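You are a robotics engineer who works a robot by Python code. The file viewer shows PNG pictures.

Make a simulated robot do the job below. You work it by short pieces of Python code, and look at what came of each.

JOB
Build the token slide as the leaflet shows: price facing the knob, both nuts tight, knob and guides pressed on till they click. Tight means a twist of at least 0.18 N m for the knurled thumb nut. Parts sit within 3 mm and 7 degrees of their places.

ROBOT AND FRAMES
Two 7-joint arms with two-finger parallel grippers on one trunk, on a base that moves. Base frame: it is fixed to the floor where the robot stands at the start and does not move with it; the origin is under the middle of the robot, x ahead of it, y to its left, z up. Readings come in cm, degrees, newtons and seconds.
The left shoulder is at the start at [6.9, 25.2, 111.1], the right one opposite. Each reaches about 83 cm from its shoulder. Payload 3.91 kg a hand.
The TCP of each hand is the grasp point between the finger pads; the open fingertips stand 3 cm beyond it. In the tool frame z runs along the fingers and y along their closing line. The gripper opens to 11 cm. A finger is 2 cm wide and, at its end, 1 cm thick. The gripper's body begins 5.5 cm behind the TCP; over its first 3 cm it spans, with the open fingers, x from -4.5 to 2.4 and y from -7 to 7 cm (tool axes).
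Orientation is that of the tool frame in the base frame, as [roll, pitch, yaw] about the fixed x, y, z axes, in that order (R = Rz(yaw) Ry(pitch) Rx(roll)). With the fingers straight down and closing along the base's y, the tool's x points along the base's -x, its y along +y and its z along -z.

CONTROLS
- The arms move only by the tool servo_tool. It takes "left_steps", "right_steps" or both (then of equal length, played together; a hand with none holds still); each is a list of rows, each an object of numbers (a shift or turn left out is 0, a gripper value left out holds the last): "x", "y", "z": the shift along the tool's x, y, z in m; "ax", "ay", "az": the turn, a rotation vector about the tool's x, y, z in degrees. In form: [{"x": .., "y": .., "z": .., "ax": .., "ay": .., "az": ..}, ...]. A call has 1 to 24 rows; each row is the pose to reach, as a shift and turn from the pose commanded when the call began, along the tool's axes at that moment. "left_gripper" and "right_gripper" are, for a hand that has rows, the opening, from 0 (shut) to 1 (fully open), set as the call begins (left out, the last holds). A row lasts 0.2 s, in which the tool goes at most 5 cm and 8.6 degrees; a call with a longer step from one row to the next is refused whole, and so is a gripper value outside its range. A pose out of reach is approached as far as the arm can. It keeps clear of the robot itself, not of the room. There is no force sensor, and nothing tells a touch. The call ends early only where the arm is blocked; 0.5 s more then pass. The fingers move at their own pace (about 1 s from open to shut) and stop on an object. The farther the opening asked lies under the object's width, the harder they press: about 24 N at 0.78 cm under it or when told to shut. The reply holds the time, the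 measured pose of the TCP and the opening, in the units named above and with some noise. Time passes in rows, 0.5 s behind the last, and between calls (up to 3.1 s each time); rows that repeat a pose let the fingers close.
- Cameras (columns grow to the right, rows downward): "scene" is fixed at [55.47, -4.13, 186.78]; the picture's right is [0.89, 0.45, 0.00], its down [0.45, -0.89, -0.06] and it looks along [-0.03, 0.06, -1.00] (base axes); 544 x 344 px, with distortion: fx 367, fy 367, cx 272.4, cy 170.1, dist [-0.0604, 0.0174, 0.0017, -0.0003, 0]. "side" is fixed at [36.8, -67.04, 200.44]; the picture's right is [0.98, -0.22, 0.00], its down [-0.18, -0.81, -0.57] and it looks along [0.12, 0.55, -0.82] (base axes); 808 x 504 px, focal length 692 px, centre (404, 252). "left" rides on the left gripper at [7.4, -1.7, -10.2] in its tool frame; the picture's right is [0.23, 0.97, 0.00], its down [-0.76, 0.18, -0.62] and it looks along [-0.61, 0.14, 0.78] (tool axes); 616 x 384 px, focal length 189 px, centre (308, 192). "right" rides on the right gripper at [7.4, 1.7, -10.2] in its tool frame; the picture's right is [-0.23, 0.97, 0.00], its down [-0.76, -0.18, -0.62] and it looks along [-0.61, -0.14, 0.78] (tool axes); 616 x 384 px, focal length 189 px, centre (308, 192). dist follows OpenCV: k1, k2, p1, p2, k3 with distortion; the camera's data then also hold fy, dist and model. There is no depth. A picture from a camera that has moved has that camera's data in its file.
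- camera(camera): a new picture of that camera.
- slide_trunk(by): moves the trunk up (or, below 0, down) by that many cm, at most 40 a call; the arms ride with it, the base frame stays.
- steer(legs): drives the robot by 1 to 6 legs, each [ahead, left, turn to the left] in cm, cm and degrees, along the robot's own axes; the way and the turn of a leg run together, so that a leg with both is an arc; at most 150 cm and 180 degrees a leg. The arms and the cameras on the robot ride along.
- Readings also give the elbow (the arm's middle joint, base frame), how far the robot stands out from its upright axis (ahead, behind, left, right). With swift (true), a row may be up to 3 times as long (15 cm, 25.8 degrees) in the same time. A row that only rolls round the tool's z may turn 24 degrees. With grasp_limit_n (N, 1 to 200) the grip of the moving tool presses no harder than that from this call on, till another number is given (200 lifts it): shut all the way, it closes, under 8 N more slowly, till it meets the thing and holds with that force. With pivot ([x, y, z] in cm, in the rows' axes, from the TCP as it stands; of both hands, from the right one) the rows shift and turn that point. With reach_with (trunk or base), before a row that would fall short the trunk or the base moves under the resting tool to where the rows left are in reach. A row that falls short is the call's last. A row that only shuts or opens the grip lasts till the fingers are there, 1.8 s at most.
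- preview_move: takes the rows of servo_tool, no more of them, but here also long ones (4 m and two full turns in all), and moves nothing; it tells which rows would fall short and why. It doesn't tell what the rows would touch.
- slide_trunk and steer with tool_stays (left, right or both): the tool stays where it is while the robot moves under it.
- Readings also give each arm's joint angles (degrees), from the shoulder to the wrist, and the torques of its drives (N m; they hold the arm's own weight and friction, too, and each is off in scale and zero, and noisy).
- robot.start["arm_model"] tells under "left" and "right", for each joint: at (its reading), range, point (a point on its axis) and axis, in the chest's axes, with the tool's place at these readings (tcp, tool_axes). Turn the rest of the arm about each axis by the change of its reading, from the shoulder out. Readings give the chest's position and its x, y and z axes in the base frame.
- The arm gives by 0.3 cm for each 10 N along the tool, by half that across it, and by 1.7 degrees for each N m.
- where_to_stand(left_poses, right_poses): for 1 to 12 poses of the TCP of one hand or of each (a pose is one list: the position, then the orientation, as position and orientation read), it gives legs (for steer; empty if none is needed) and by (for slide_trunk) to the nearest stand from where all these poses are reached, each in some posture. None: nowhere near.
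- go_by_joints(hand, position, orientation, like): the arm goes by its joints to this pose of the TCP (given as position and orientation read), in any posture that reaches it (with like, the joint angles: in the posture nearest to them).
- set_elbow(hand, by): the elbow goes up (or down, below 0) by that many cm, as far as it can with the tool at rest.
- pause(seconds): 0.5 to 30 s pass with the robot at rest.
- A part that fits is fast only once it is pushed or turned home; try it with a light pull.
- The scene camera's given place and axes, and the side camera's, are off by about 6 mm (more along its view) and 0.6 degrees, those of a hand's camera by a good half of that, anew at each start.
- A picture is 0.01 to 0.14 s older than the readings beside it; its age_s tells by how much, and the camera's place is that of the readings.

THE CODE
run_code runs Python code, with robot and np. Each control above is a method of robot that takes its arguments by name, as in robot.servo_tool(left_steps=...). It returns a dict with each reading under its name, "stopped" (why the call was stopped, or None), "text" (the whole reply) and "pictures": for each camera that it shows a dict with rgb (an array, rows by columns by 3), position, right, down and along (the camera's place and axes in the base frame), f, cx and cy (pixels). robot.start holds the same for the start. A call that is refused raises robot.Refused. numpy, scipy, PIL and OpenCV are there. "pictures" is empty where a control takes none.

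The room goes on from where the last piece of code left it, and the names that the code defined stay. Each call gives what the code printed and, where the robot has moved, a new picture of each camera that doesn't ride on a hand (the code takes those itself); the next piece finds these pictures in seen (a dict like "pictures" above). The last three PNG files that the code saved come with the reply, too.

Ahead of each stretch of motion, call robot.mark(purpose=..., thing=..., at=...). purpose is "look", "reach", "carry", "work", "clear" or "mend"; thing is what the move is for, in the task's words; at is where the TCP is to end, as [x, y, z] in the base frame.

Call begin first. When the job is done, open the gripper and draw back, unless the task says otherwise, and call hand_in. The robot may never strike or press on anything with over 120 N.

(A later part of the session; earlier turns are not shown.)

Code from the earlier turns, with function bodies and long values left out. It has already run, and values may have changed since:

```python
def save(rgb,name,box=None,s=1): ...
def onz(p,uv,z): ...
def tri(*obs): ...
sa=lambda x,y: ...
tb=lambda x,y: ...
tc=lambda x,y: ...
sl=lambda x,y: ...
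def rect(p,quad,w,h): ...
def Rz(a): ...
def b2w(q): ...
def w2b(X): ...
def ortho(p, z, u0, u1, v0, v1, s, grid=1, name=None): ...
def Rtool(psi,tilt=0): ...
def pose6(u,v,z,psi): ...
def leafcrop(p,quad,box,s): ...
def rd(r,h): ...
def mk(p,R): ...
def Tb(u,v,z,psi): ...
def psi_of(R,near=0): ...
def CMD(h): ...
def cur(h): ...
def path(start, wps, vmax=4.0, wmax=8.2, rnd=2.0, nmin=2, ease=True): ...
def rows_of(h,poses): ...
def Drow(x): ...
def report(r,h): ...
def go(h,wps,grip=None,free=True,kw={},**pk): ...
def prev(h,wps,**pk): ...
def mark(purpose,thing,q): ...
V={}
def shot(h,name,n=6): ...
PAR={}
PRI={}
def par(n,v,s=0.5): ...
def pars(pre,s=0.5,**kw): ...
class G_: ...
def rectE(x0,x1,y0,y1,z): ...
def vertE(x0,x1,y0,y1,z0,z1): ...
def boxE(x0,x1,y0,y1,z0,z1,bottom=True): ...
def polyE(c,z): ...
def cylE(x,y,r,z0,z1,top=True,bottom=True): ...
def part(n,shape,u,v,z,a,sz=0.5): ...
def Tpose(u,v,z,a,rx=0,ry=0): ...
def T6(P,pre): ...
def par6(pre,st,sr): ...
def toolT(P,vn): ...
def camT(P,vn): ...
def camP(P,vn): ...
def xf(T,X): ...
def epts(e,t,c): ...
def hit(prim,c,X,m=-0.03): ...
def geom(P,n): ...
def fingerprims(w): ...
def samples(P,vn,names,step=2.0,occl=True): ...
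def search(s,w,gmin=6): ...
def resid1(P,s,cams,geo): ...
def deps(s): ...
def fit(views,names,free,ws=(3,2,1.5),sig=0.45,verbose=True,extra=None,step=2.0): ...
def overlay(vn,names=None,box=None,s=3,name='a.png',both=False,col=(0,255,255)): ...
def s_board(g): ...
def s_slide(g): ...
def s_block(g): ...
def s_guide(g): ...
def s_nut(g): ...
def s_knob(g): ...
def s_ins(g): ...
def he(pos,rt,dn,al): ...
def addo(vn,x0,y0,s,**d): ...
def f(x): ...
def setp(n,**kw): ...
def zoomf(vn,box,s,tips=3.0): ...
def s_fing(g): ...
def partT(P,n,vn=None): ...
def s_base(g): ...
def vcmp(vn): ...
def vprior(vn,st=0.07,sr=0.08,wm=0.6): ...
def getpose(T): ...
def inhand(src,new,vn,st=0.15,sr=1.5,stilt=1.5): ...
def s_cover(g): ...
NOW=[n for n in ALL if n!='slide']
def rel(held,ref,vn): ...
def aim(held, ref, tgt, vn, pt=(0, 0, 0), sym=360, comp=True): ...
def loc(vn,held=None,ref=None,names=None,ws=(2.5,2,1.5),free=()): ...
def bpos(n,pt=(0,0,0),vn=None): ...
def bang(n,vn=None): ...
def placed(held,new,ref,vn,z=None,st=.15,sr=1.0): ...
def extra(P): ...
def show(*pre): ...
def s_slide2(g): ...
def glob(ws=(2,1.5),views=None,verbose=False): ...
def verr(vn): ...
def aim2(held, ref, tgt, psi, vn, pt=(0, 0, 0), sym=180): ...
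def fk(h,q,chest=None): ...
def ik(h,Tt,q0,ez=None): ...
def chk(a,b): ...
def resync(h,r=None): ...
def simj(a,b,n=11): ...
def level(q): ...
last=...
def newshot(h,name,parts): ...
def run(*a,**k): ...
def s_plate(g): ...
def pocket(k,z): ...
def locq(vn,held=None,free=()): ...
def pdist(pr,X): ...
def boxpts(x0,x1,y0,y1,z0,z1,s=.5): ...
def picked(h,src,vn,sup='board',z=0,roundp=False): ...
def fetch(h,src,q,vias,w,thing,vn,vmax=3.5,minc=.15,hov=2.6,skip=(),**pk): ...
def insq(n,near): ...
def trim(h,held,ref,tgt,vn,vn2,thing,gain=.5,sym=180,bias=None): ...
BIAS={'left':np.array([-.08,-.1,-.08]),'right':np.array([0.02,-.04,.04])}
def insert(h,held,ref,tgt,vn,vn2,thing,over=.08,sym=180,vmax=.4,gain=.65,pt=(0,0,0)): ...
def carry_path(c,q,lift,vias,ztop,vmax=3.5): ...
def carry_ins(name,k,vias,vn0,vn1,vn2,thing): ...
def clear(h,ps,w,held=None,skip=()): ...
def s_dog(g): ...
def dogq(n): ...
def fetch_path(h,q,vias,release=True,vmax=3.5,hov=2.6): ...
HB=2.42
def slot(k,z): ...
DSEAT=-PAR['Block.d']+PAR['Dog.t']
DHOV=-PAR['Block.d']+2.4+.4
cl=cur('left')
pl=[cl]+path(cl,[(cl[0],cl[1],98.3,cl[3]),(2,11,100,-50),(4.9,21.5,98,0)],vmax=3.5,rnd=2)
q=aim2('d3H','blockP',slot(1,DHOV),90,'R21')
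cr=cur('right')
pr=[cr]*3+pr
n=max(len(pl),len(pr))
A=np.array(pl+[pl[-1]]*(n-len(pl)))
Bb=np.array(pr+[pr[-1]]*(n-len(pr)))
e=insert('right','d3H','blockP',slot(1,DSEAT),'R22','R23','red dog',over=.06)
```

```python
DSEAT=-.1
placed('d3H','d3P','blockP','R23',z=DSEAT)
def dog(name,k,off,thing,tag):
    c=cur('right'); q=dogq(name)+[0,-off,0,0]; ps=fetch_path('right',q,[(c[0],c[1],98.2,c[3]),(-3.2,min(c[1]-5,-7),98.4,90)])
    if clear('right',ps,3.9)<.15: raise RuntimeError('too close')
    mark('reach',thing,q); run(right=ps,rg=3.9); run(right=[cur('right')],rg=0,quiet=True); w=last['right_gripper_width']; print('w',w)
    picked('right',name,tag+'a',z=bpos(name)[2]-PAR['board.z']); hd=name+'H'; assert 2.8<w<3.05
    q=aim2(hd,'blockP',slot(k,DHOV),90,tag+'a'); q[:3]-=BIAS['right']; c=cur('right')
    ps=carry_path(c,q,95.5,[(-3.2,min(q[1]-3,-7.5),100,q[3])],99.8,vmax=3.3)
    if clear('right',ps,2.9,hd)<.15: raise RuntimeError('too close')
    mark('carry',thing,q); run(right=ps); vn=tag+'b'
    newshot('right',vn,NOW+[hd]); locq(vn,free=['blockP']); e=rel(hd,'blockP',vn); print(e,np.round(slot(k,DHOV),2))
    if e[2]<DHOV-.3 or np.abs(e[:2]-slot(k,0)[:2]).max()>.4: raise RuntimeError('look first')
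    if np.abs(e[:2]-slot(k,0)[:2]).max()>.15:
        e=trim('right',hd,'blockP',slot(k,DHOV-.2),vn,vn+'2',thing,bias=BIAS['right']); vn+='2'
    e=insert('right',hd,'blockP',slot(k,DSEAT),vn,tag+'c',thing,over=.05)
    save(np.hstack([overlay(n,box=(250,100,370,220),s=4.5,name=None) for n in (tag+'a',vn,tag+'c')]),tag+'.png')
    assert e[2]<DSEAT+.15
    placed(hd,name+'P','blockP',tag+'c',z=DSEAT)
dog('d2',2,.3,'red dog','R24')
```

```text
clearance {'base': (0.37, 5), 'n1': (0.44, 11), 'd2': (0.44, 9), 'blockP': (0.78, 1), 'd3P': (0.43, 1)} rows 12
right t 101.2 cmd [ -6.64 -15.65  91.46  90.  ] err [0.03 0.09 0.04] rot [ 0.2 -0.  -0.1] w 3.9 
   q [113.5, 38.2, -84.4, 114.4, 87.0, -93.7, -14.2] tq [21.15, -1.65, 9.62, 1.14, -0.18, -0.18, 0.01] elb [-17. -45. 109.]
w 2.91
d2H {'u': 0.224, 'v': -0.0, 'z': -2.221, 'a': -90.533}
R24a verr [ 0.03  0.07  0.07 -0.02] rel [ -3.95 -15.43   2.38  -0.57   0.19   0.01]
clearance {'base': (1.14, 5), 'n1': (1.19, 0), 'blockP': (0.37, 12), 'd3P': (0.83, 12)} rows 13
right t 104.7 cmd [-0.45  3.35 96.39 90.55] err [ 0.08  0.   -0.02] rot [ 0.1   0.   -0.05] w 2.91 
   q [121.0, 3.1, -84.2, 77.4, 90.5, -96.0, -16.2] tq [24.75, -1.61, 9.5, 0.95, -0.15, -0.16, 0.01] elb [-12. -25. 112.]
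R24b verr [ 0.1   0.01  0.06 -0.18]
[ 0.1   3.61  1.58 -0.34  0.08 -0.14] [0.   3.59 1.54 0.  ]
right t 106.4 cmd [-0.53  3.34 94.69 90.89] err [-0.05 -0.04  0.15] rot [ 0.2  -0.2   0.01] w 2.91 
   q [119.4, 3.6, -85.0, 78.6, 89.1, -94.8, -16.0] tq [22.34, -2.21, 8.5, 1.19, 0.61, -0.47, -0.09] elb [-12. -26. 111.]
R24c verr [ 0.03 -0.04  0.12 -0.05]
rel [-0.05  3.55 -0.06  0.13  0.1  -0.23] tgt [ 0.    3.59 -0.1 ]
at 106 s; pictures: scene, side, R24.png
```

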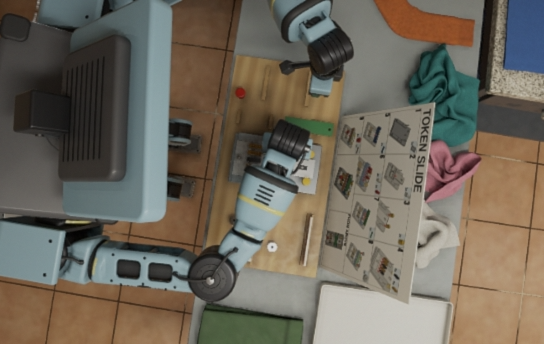

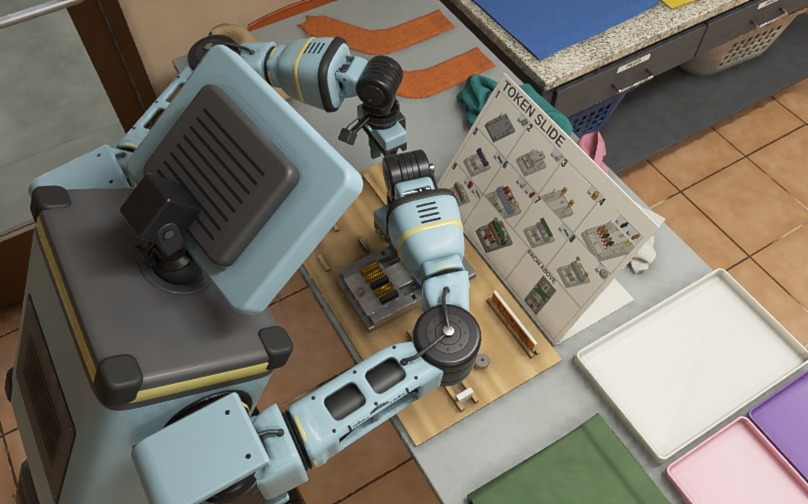

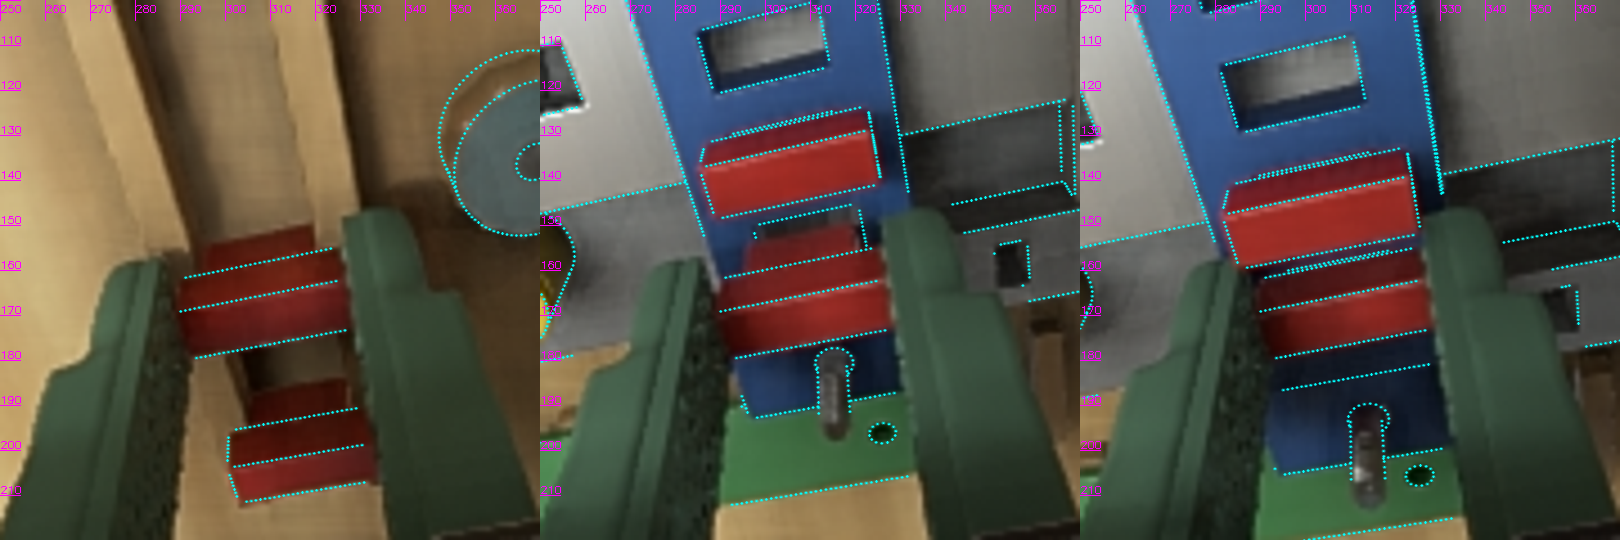

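```python
def dog(name,k,off,thing,tag):
    c=cur('right'); q=dogq(name)+[0,-off,0,0]; ps=fetch_path('right',q,[(c[0],c[1],99,c[3]),(-3.2,min(c[1]-5,-7.5),99.3,90)])
    if clear('right',ps,3.9)<.15: raise RuntimeError('too close')
    mark('reach',thing,q); run(right=ps,rg=3.9); run(right=[cur('right')],rg=0,quiet=True); w=last['right_gripper_width']; print('w',w)
    picked('right',name,tag+'a',z=bpos(name)[2]-PAR['board.z']); hd=name+'H'; assert 2.8<w<3.05
    q=aim2(hd,'blockP',slot(k,DHOV),90,tag+'a'); q[:3]-=BIAS['right']; c=cur('right')
    ps=carry_path(c,q,95.5,[(-3.2,min(q[1]-3,-7.5),100.2,q[3])],100,vmax=3.3)
    if clear('right',ps,2.9,hd)<.15: raise RuntimeError('too close')
    mark('carry',thing,q); run(right=ps); vn=tag+'b'
    newshot('right',vn,NOW+[hd]); locq(vn,free=['blockP']); e=rel(hd,'blockP',vn); print(e,np.round(slot(k,DHOV),2))
    if e[2]<DHOV-.3 or np.abs(e[:2]-slot(k,0)[:2]).max()>.4: raise RuntimeError('look first')
    if np.abs(e[:2]-slot(k,0)[:2]).max()>.15:
        e=trim('right',hd,'blockP',slot(k,DHOV-.2),vn,vn+'2',thing,bias=BIAS['right']); vn+='2'
    e=insert('right',hd,'blockP',slot(k,DSEAT),vn,tag+'c',thing,over=.05,gain=.55)
    save(np.hstack([overlay(n,box=(250,100,370,220),s=4.5,name=None) for n in (tag+'a',vn,tag+'c')]),tag+'.png')
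    assert e[2]<DSEAT+.15
    placed(hd,name+'P','blockP',tag+'c',z=DSEAT)
dog('d4',0,0,'white dog','R25')
```

```text
clearance {'d4': (0.44, 12), 'blockP': (0.34, 1), 'd3P': (0.46, 1), 'd2P': (0.43, 1)} rows 15
right t 109.9 cmd [ -6.63 -22.54  91.47  90.  ] err [-0.03 -0.05  0.11] rot [ 0.1 -0.  -0.1] w 3.9 
   q [112.2, 49.5, -82.9, 117.3, 87.1, -93.5, -22.6] tq [19.62, 0.01, 9.39, 1.11, -0.16, -0.16, 0.04] elb [-21. -50. 109.]
w 2.91
d4H {'u': 0.0, 'v': -0.0, 'z': -2.163, 'a': -89.312}
R25a verr [ 0.03  0.02  0.01 -0.11] rel [ -3.95 -22.59   2.39   0.56   0.08   0.01]
clearance {'base': (1.03, 7), 'blockP': (0.37, 13), 'd3P': (0.82, 11)} rows 14
right t 113.6 cmd [-0.48 -0.01 96.32 89.48] err [ 0.08  0.07 -0.01] rot [-0.   -0.    0.22] w 2.91 
   q [119.9, 8.9, -84.0, 83.4, 90.1, -96.2, -15.2] tq [24.37, -0.7, 9.89, 0.75, -0.09, -0.16, -0.07] elb [-12. -29. 112.]
R25b verr [-0.    0.03  0.06  0.07]
[-0.02  0.06  1.55 -0.01 -0.03 -0.11] [0.   0.   1.54 0.  ]
right t 115.2 cmd [-0.48 -0.05 94.66 89.49] err [-0.13 -0.06  0.09] rot [ 0.1  -0.    0.21] w 2.91 
   q [118.3, 9.2, -84.8, 83.8, 88.8, -95.0, -15.1] tq [22.39, -1.65, 8.67, 0.59, -0.24, -0.02, -0.09] elb [-12. -29. 111.]
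R25c verr [-0.    0.01  0.1   0.12]
rel [-0.02 -0.01 -0.08  0.06 -0.01 -0.02] tgt [ 0.   0.  -0.1]
at 115 s; pictures: scene, side, R25.png
```

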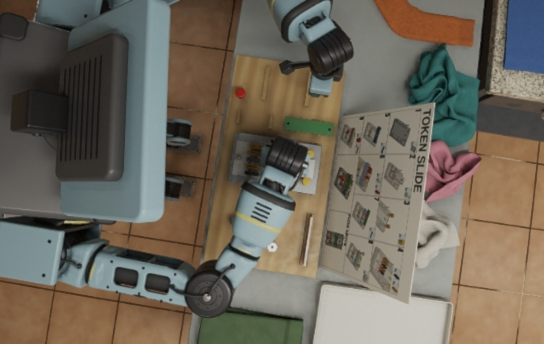

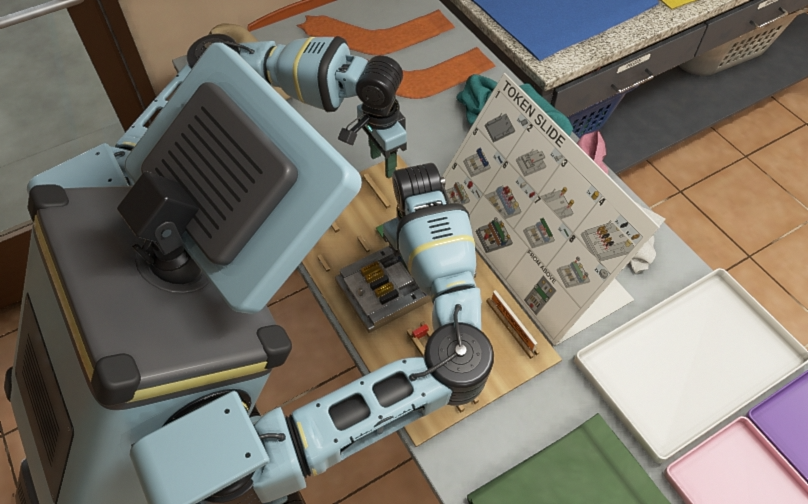

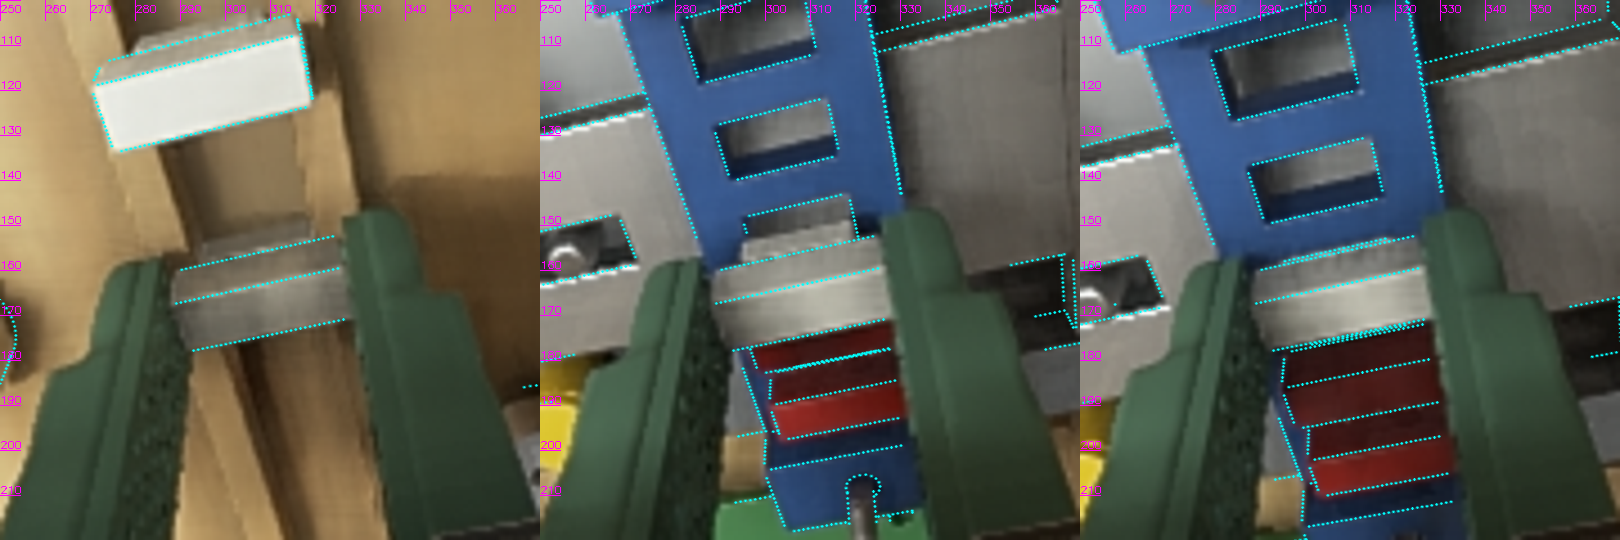

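```python
dog('d1',-1,0,'red dog','R26')
dog('d5',-2,-.35,'white dog','R27')
```

```text
clearance {'base': (1.05, 5), 'd1': (0.44, 8), 'blockP': (0.92, 1), 'd3P': (0.55, 1), 'd4P': (0.47, 1)} rows 11
right t 118.4 cmd [ -6.63 -11.77  91.45  90.  ] err [ 0.14  0.06 -0.1 ] rot [0.1 0.2 0.1] w 3.9 
   q [113.6, 31.8, -85.3, 111.3, 86.7, -93.4, -11.0] tq [21.61, -0.76, 9.79, 1.0, -0.12, -0.18, -0.04] elb [-15. -41. 109.]
w 2.88
d1H {'u': 0.037, 'v': -0.0, 'z': -2.091, 'a': -90.112}
R26a verr [ 0.1  -0.03 -0.06  0.08] rel [ -3.89 -11.83   2.37  -0.05   0.07   0.24]
clearance {'base': (0.95, 5), 'blockP': (0.37, 10), 'd4P': (0.78, 10)} rows 11
right t 121.6 cmd [-0.49 -1.87 96.27 90.36] err [-0.03  0.05 -0.08] rot [-0.   -0.    0.24] w 2.88 
   q [119.8, 11.9, -83.4, 86.2, 90.2, -96.7, -16.4] tq [24.56, -1.15, 9.71, 0.83, -0.14, -0.17, -0.05] elb [-12. -30. 112.]
R26b verr [0.01 0.05 0.01 0.17]
[ 0.01 -1.73  1.49  0.37  0.04 -0.07] [ 0.   -1.8   1.54  0.  ]
right t 123.3 cmd [-0.51 -1.91 94.61 89.98] err [ 0.08 -0.   -0.04] rot [ 0.1  -0.2   0.12] w 2.88 
   q [118.2, 12.3, -84.1, 86.8, 88.8, -95.5, -15.8] tq [24.49, -1.15, 9.5, 0.73, 0.01, -0.45, -0.04] elb [-12. -31. 111.]
R26c verr [-0.01 -0.01  0.06  0.05]
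rel [-0.03 -1.83 -0.12 -0.13  0.13 -0.11] tgt [ 0.  -1.8 -0.1]
clearance {'d5': (0.44, 11), 'blockP': (0.85, 1), 'd4P': (0.61, 1), 'd1P': (0.46, 1)} rows 14
right t 126.6 cmd [ -6.63 -25.76  91.48  90.  ] err [-0.04  0.06  0.04] rot [ 0.1 -0.2  0.1] w 3.88 
   q [112.6, 54.4, -82.6, 117.8, 87.6, -93.5, -27.2] tq [18.41, 0.09, 9.16, 1.22, -0.19, -0.12, -0.02] elb [-23. -51. 108.]
w 2.92
d5H {'u': -0.433, 'v': -0.0, 'z': -2.162, 'a': -89.421}
R27a verr [0.02 0.07 0.01 0.1 ] rel [ -3.95 -26.2    2.4    0.66   0.08  -0.17]
clearance {'base': (0.31, 9), 'blockP': (0.37, 13), 'd1P': (0.77, 13)} rows 14
right t 130.2 cmd [-0.52 -3.21 96.37 89.47] err [ 0.07 -0.11  0.08] rot [-0.1  -0.1   0.13] w 2.92 
   q [119.5, 14.1, -83.3, 87.8, 90.2, -96.9, -16.0] tq [24.57, -0.84, 9.8, 0.94, -0.12, -0.16, 0.01] elb [-12. -32. 112.]
R27b verr [ 0.08 -0.03  0.11  0.06]
[ 0.06 -3.64  1.66  0.15 -0.04 -0.06] [ 0.   -3.59  1.54  0.  ]
right t 131.7 cmd [-0.55 -3.17 94.64 89.32] err [ 0.02 -0.03  0.78] rot [ 0.4  -0.2   0.18] w 2.92 
   q [118.4, 14.4, -83.5, 88.4, 89.1, -96.0, -15.7] tq [13.44, -2.25, 3.0, 1.38, 0.34, -0.09, -0.03] elb [-12. -32. 111.]
R27c verr [ 0.03 -0.04  0.94  0.11]
rel [-0.02 -3.6   0.76  0.04  0.33 -0.32] tgt [ 0.   -3.59 -0.1 ]
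Traceback (most recent call last):
  File "code69", line 3, in <module>
    dog('d5',-2,-.35,'white dog','R27')
    ~~~^^^^^^^^^^^^^^^^^^^^^^^^^^^^^^^^
  File "code68", line 17, in dog
    assert e[2]<DSEAT+.15
           ^^^^^^^^^^^^^^
AssertionError
at 132 s; pictures: scene, side, R26.png, R27.png
```

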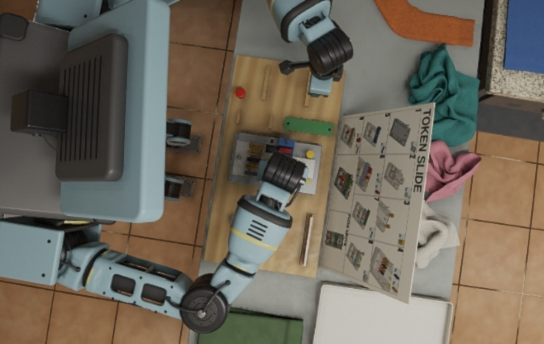

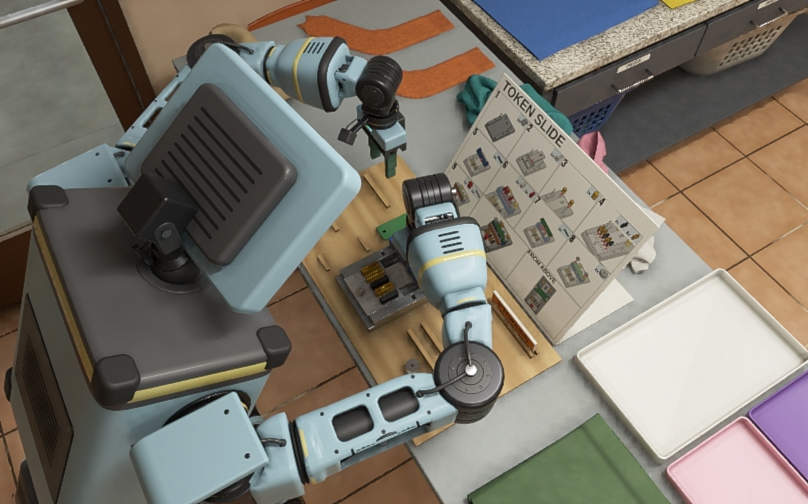

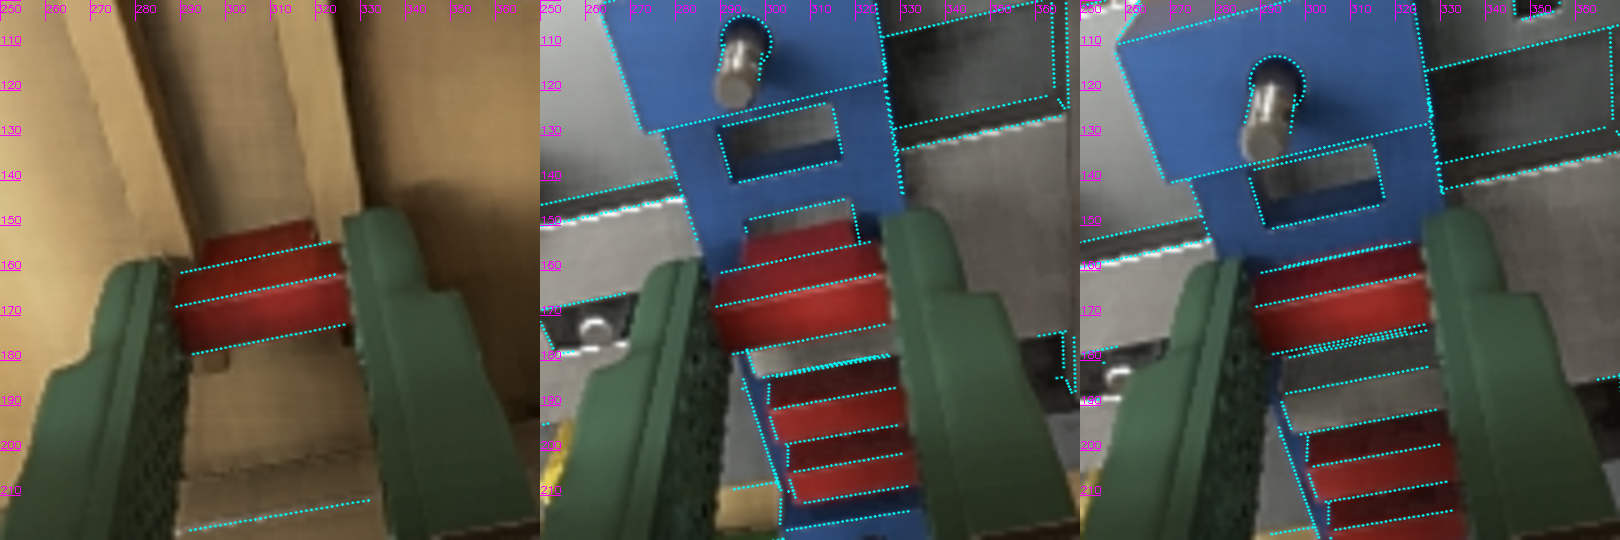

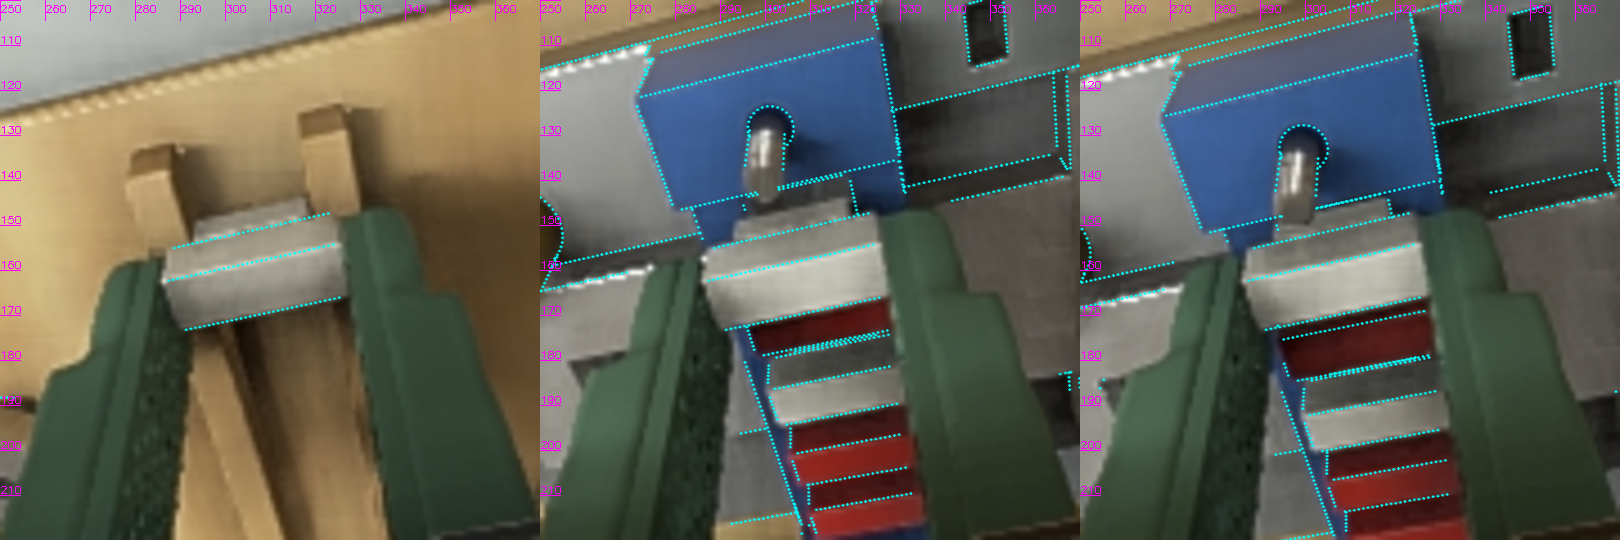

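```python
c=cur('right'); mark('mend','white dog',c+[0,0,.9,0])
run(right=[c+[0,0,.55,0],c+[0,0,.92,0]],free=False)
newshot('right','R27d',NOW+['d5H']); locq('R27d'); e=rel('d5H','blockP','R27d'); print(e)
assert e[2]<1.0
run(right=[cur('right')],rg=3.5)
placed('d5H','d5P','blockP','R27d',z=DSEAT)
newshot('right','R27e',NOW); locq('R27e',free=['d5P','d1P']); show('d5P','d1P','d4P')
save(np.hstack([overlay('R27d',box=(250,100,370,220),s=4.5,name=None),overlay('R27e',box=(250,100,370,220),s=4.5,name=None,names=[]),overlay('R27e',box=(250,100,370,220),s=4.5,name=None)]),'a.png')
```

```text
right t 132.6 cmd [-0.55 -3.17 95.56 89.32] err [0.01 0.07 0.05] rot [-0.   -0.1   0.18] w 2.92 
   q [118.6, 14.1, -83.5, 88.2, 89.3, -96.5, -15.6] tq [22.66, -2.26, 8.93, 0.69, 0.15, -0.11, -0.11] elb [-12. -32. 111.]
R27d verr [-0.01  0.05  0.06  0.14]
[-0.07 -3.53  0.8   0.07 -0.02 -0.12]
right t 133.1 cmd [-0.55 -3.17 95.56 89.32] err [-0.02  0.14 -0.16] rot [-0.   -0.    0.18] w 3.5 
   q [118.5, 14.1, -83.5, 88.2, 89.3, -96.4, -15.7] tq [24.9, -0.83, 9.99, 0.78, -0.1, -0.23, -0.03] elb [-12. -32. 111.]
R27e verr [-0.02  0.05 -0.07  0.16]
d5P {'u': 0.024, 'v': -3.651, 'z': -0.02, 'a': -0.041}
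d1P {'u': -0.091, 'v': -2.015, 'z': -0.081, 'a': -0.054}
d4P {'u': -0.024, 'v': -0.013, 'z': -0.1, 'a': 0.056}
at 133 s; pictures: scene, side, a.png
```

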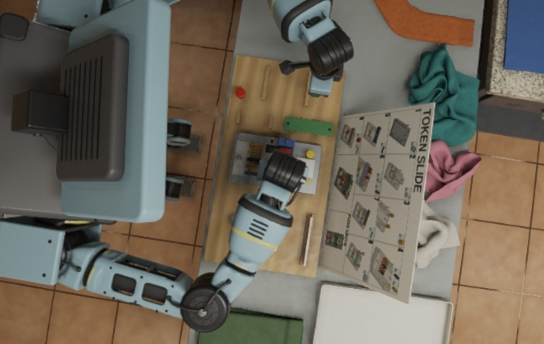

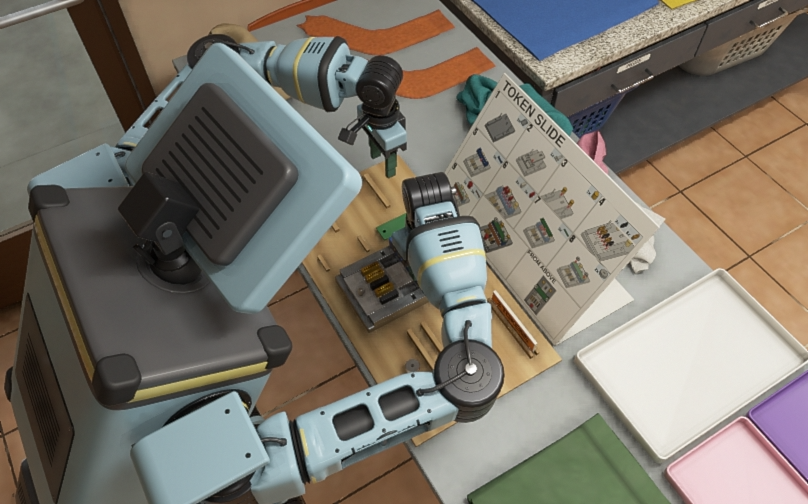

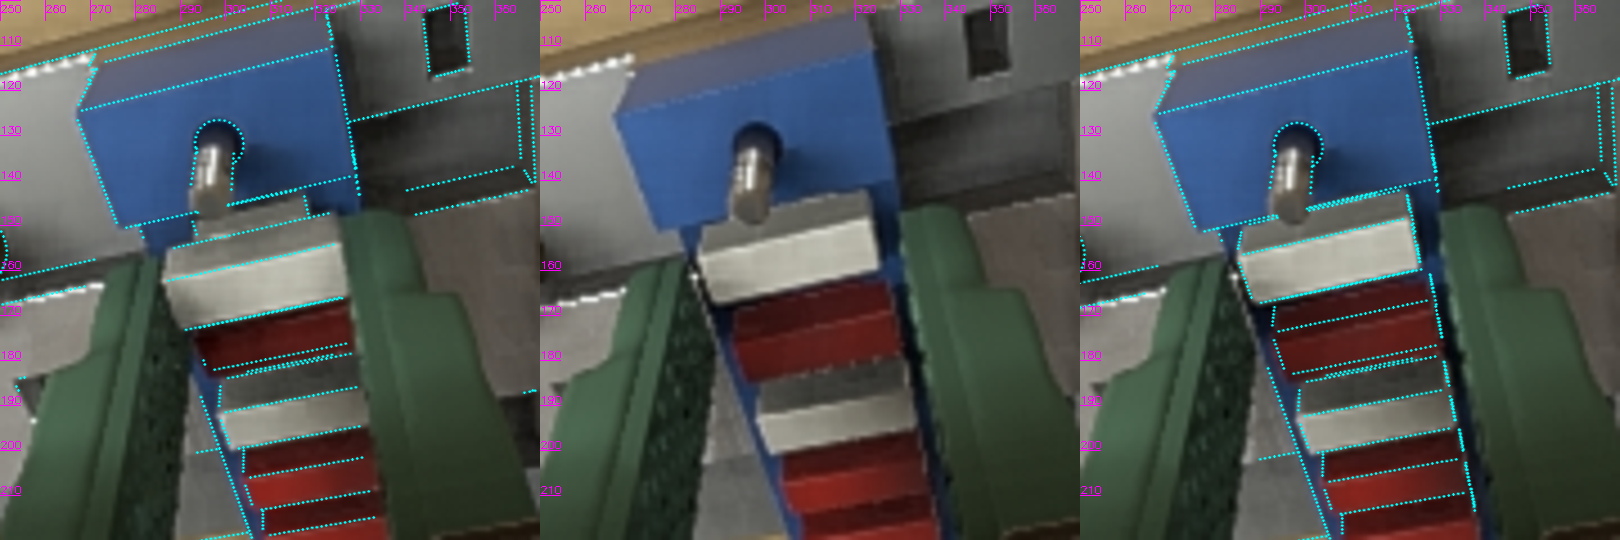

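```python
setp('d1P',u=-.05,v=-1.83,z=-.1); setp('d5P',u=0,v=-3.6,z=-.1)
p=camP(PAR,'L3'); print('cover rails',w2b(onz(p,(540/3,375/3),87.65)),w2b(onz(camP(PAR,'L4'),(572/3,(1255-690)/3),87.65)))
fit(['R2','R8','R12','R21','R24a','L5','L6','L7','L1','R1'],['n1','n2'],['n1','n2','Nut'],ws=(2,1.5))
cr=cur('right'); b=bpos('n1'); qr=np.r_[b[0],b[1],b[2]+.35+2.98,165]-np.r_[BIAS['right'],0]
pr=fetch_path('right',qr,[(cr[0],cr[1],99,cr[3]),(-4.5,-8.5,99.3,112)],release=False)
b=bpos('cover'); ql=np.r_[b[0],b[1],b[2]-.4-.3+2.98,bang('cover')+90]-np.r_[BIAS['left'],0]; print(ql,qr)
pl=[cur('left')]*3+fetch_path('left',ql,[],release=False,vmax=1.6,hov=3)
assert clear('right',pr,3.6)>.15 and clear('left',pl,4.8)>.15
n=max(len(pl),len(pr)); A=np.array(pl+[pl[-1]]*(n-len(pl))); Bb=np.array(pr+[pr[-1]]*(n-len(pr))); print('hand gap',np.linalg.norm((A-Bb)[:,:2],axis=1).round(0))
```

```text
cover rails [ 1.7  13.62 87.65] [ 7.33 13.51 87.65]
n 1213 med|e| 0.29 {'R2': 0.41, 'R8': 0.39, 'R12': 0.57, 'R21': 0.29, 'R24a': 0.33, 'L5': 0.21, 'L6': 0.22, 'L7': 0.32, 'L1': 0.17, 'R1': 0.18}
   Nut r=1.267(3) h=1.467(6) hr=0.305(5)
   n1 u=-8.650(7) v=-16.750(6)
   n2 u=2.532(5) v=-22.208(5)
[ 4.98 11.62 90.44 -0.03] [-11.34 -16.68  90.23 165.  ]
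clearance {'n1': (0.52, 12), 'blockP': (0.69, 0), 'd1P': (0.67, 0), 'd5P': (0.65, 0)} rows 15
clearance {'cover': (0.51, 13)} rows 15
hand gap [25. 26. 28. 29. 30. 31. 31. 31. 31. 31. 32. 33. 33. 33. 33.]
at 133 s; pictures: none, as the robot has not moved
```

```python
mark('reach','green cover',ql)
run(left=pl,right=pr,lg=4.8,rg=3.6)
run(left=[cur('left')],right=[cur('right')],lg=0,rg=0)
NOW.remove('n1'); ZC=bpos('cover')[2]-PAR['board.z']
picked('left','cover','L23',z=ZC); picked('right','n1','R28',roundp=True)
overlay('L23',s=2.6,name='a.png',both=True); overlay('R28',box=(250,110,370,210),s=7,name='b.png',both='h');
```

```text
left t 136.4 cmd [ 4.98 11.62 90.44 -0.03] err [ 0.04 -0.16 -0.11] rot [ 0.2   0.2  -0.07] w 4.75 
   q [117.9, 26.1, -91.7, 84.5, 89.3, -88.1, 58.4] tq [18.4, 0.44, 8.71, -0.87, 0.19, -0.1, 0.03] elb [-14.  36. 111.]
right t 136.4 cmd [-11.34 -16.68  90.23 165.  ] err [-0.06 -0.04 -0.08] rot [0.03 0.1  0.1 ] w 3.58 
   q [110.8, 42.4, -84.7, 124.9, 85.1, -93.3, -83.2] tq [19.25, -1.11, 9.14, 1.05, -0.14, -0.2, -0.02] elb [-19. -47. 108.]
left t 137.2 cmd [ 4.98 11.62 90.44 -0.03] err [ 0.05 -0.18 -0.1 ] rot [ 0.2   0.2  -0.07] w 3.5 
   q [117.9, 26.1, -91.7, 84.5, 89.3, -88.1, 58.4] tq [18.86, 0.07, 8.62, -0.54, 0.23, -0.11, 0.06] elb [-14.  36. 111.]
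right t 137.2 cmd [-11.34 -16.68  90.23 165.  ] err [-0.06 -0.05 -0.08] rot [0.03 0.1  0.1 ] w 2.55 
   q [110.8, 42.4, -84.7, 124.9, 85.1, -93.3, -83.2] tq [19.42, -0.78, 9.11, 1.1, -0.12, -0.18, -0.02] elb [-19. -47. 108.]
coverH {'u': -0.017, 'v': -0.015, 'z': -2.31, 'a': -89.911}
L23 verr [-0.05 -0.19 -0.05 -0.06] rel [  7.57  11.34   1.15 -90.02  -0.14   0.19]
n1H {'u': -0.016, 'v': 0.003, 'z': -3.276}
R28 verr [-0.02  0.05 -0.02 -0.03] rel [ -8.69 -16.7   -0.    -0.11   0.05   0.  ]
at 137 s; pictures: scene, side, a.png, b.png
```

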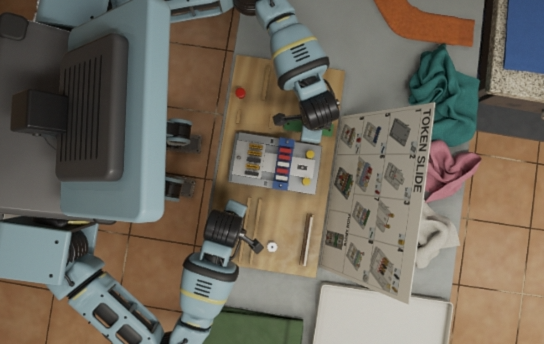

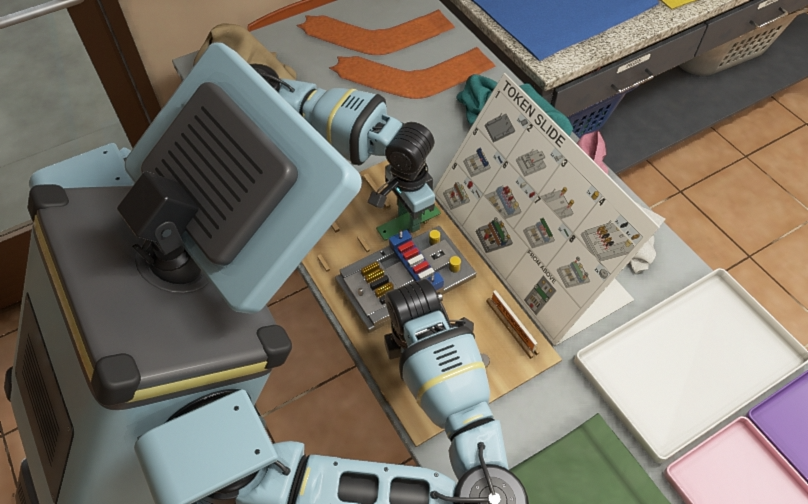

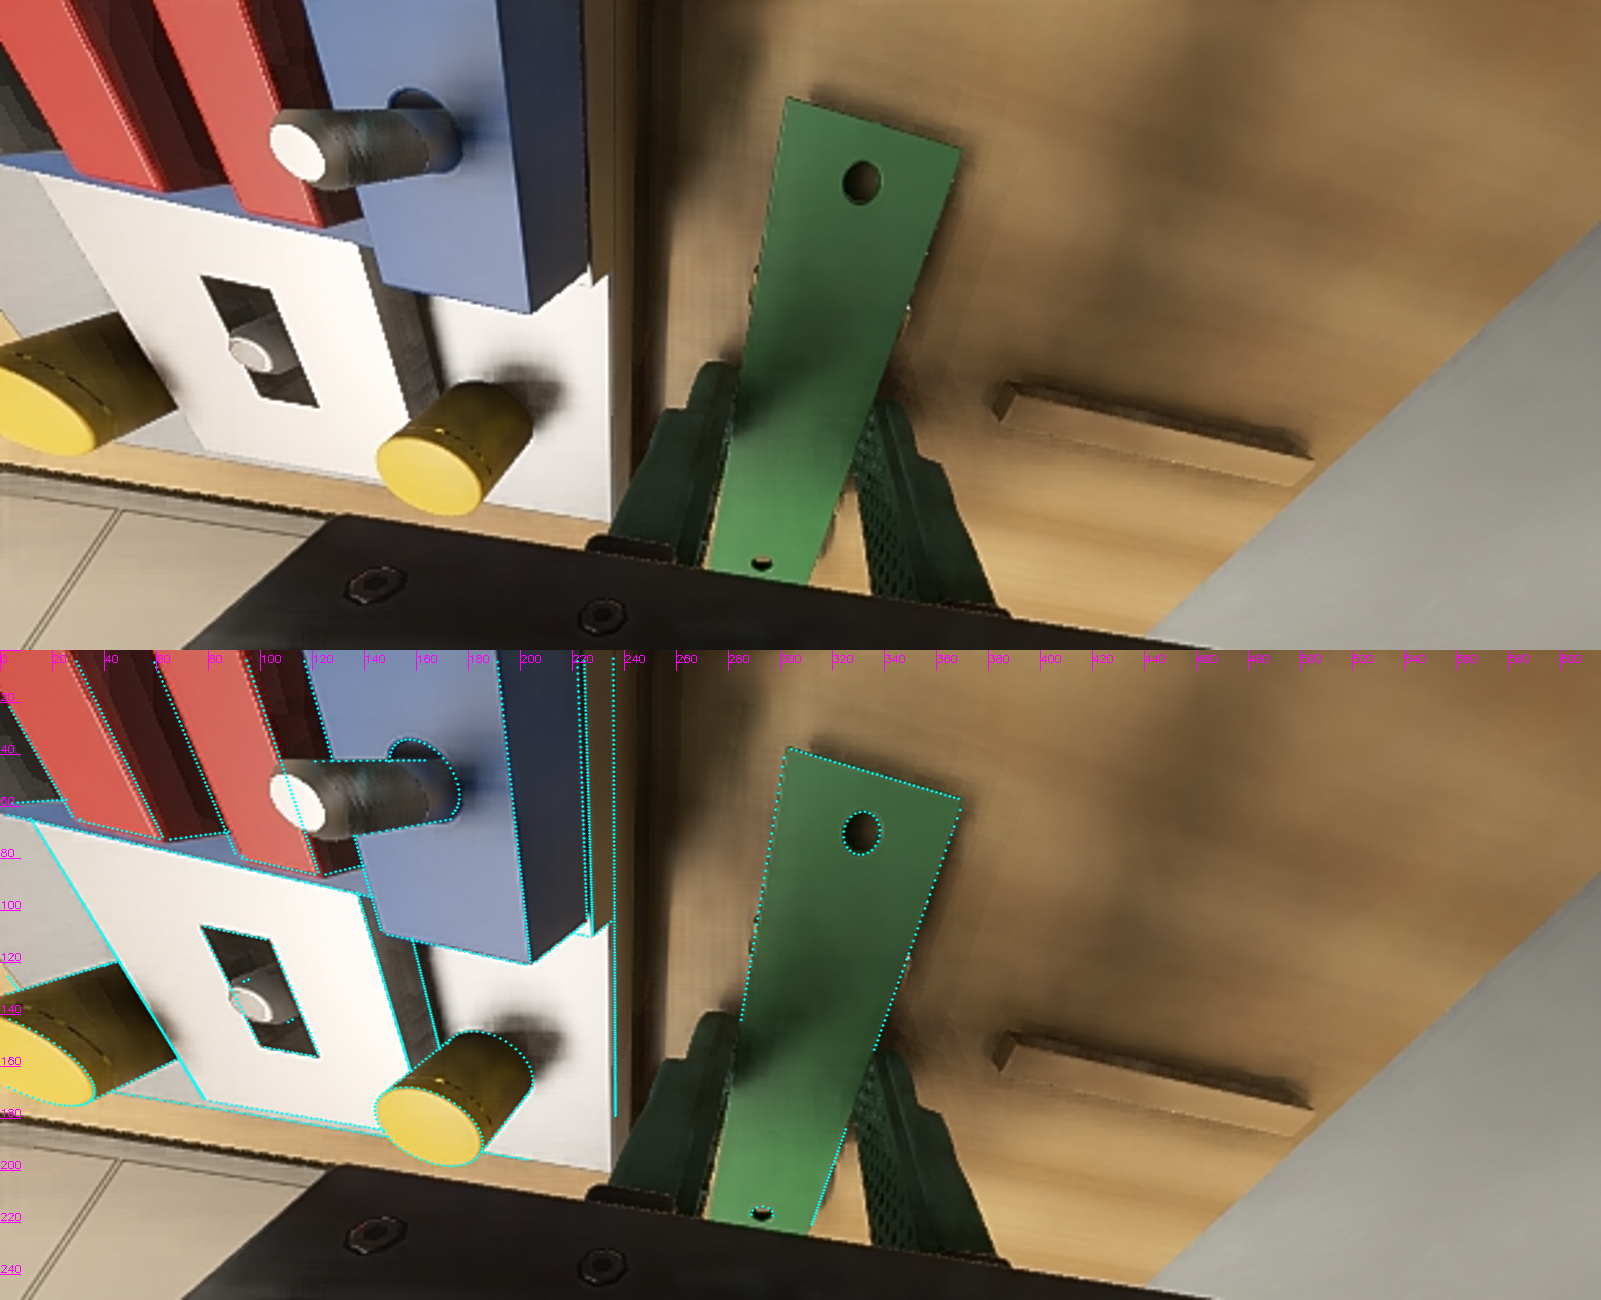

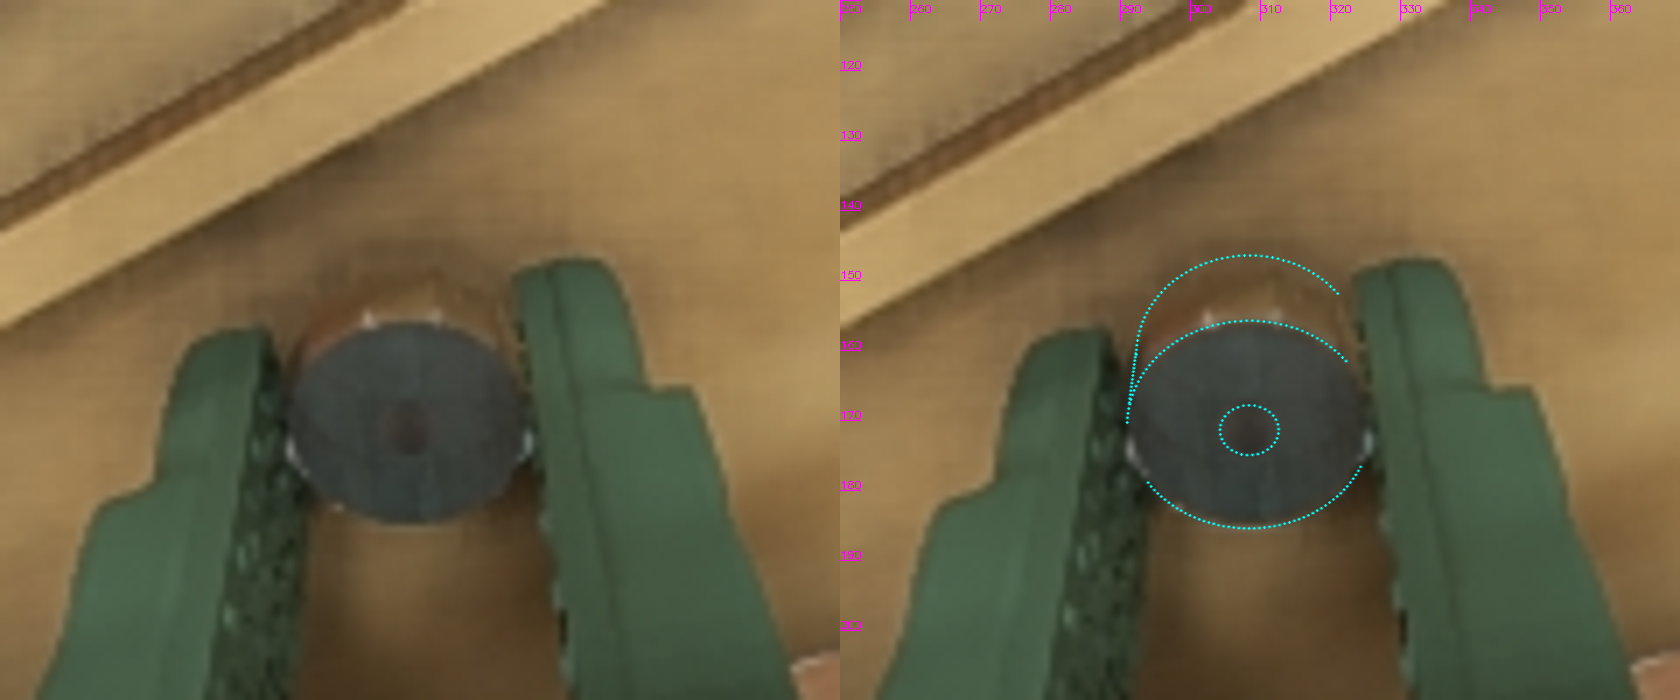

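```python
q=aim2('coverH','base',(0,0,5.8+.4+.4,0),-90,'L23'); q[:3]-=BIAS['left']; c=cur('left'); print(q)
ps=path(c,[(c[0],c[1],94.5,c[3]-5),(3.8,9.5,98.8,-32),(.5,1.5,99.3,-82),(q[0],q[1],q[2]+.9,q[3])],vmax=3,rnd=2,ease=False); ps.insert(0,c+(ps[0]-c)*.4); ps+=[q+[0,0,dz,0] for dz in(.45,.15,0)]
assert clear('left',ps,3.5,'coverH')>.15
mark('carry','green cover',q); run(left=ps)
for a in('rx','ry'): PRI['coverH.'+a]=(0,.3)
newshot('left','L24',NOW+['coverH']); locq('L24'); print(rel('coverH','base','L24'))
fit(['L23','L24'],NOW+['coverH'],['vL23','vL24','coverH'],ws=(1.5,),extra=extra); print(rel('coverH','base','L24'))
overlay('L24',s=2.6,name='a.png',both=True); overlay('L24',box=(280,20,390,120),s=7.5,name='b.png',both='h');
```

```text
[ -0.31   0.13  97.77 -90.11]
clearance {'base': (0.28, 15)} rows 16
left t 140.7 cmd [ -0.31   0.13  97.77 -90.11] err [-0.24 -0.    0.12] rot [-0.1  -0.1   0.01] w 0.01 
   q [122.5, 13.0, -85.8, 86.5, 93.2, -95.2, -16.0] tq [17.87, 1.43, 8.78, -1.16, 0.17, -0.03, 0.11] elb [-12.  29. 114.]
L24 verr [-0.15 -0.08 -0.01  0.05]
[  -0.06    0.01    6.67 -179.95    0.06    0.19]
n 3201 med|e| 0.24 {'L23': 0.27, 'L24': 0.21}
   vL23 x=0.048(5) y=-0.192(5) z=0.044(10) ax=-0.203(42) ay=0.141(43) az=0.053(25)
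   coverH u=-0.005(5) v=-0.021(9) z=-2.313(20) a=-89.946(104) rx=-0.033(250) ry=-0.012(297)
   vL24 x=-0.085(8) y=-0.150(8) z=0.014(8) ax=-0.191(46) ay=-0.054(58) az=-0.050(22)
[  -0.07    0.      6.66 -179.98    0.02    0.18]
at 141 s; pictures: scene, side, a.png, b.png
```

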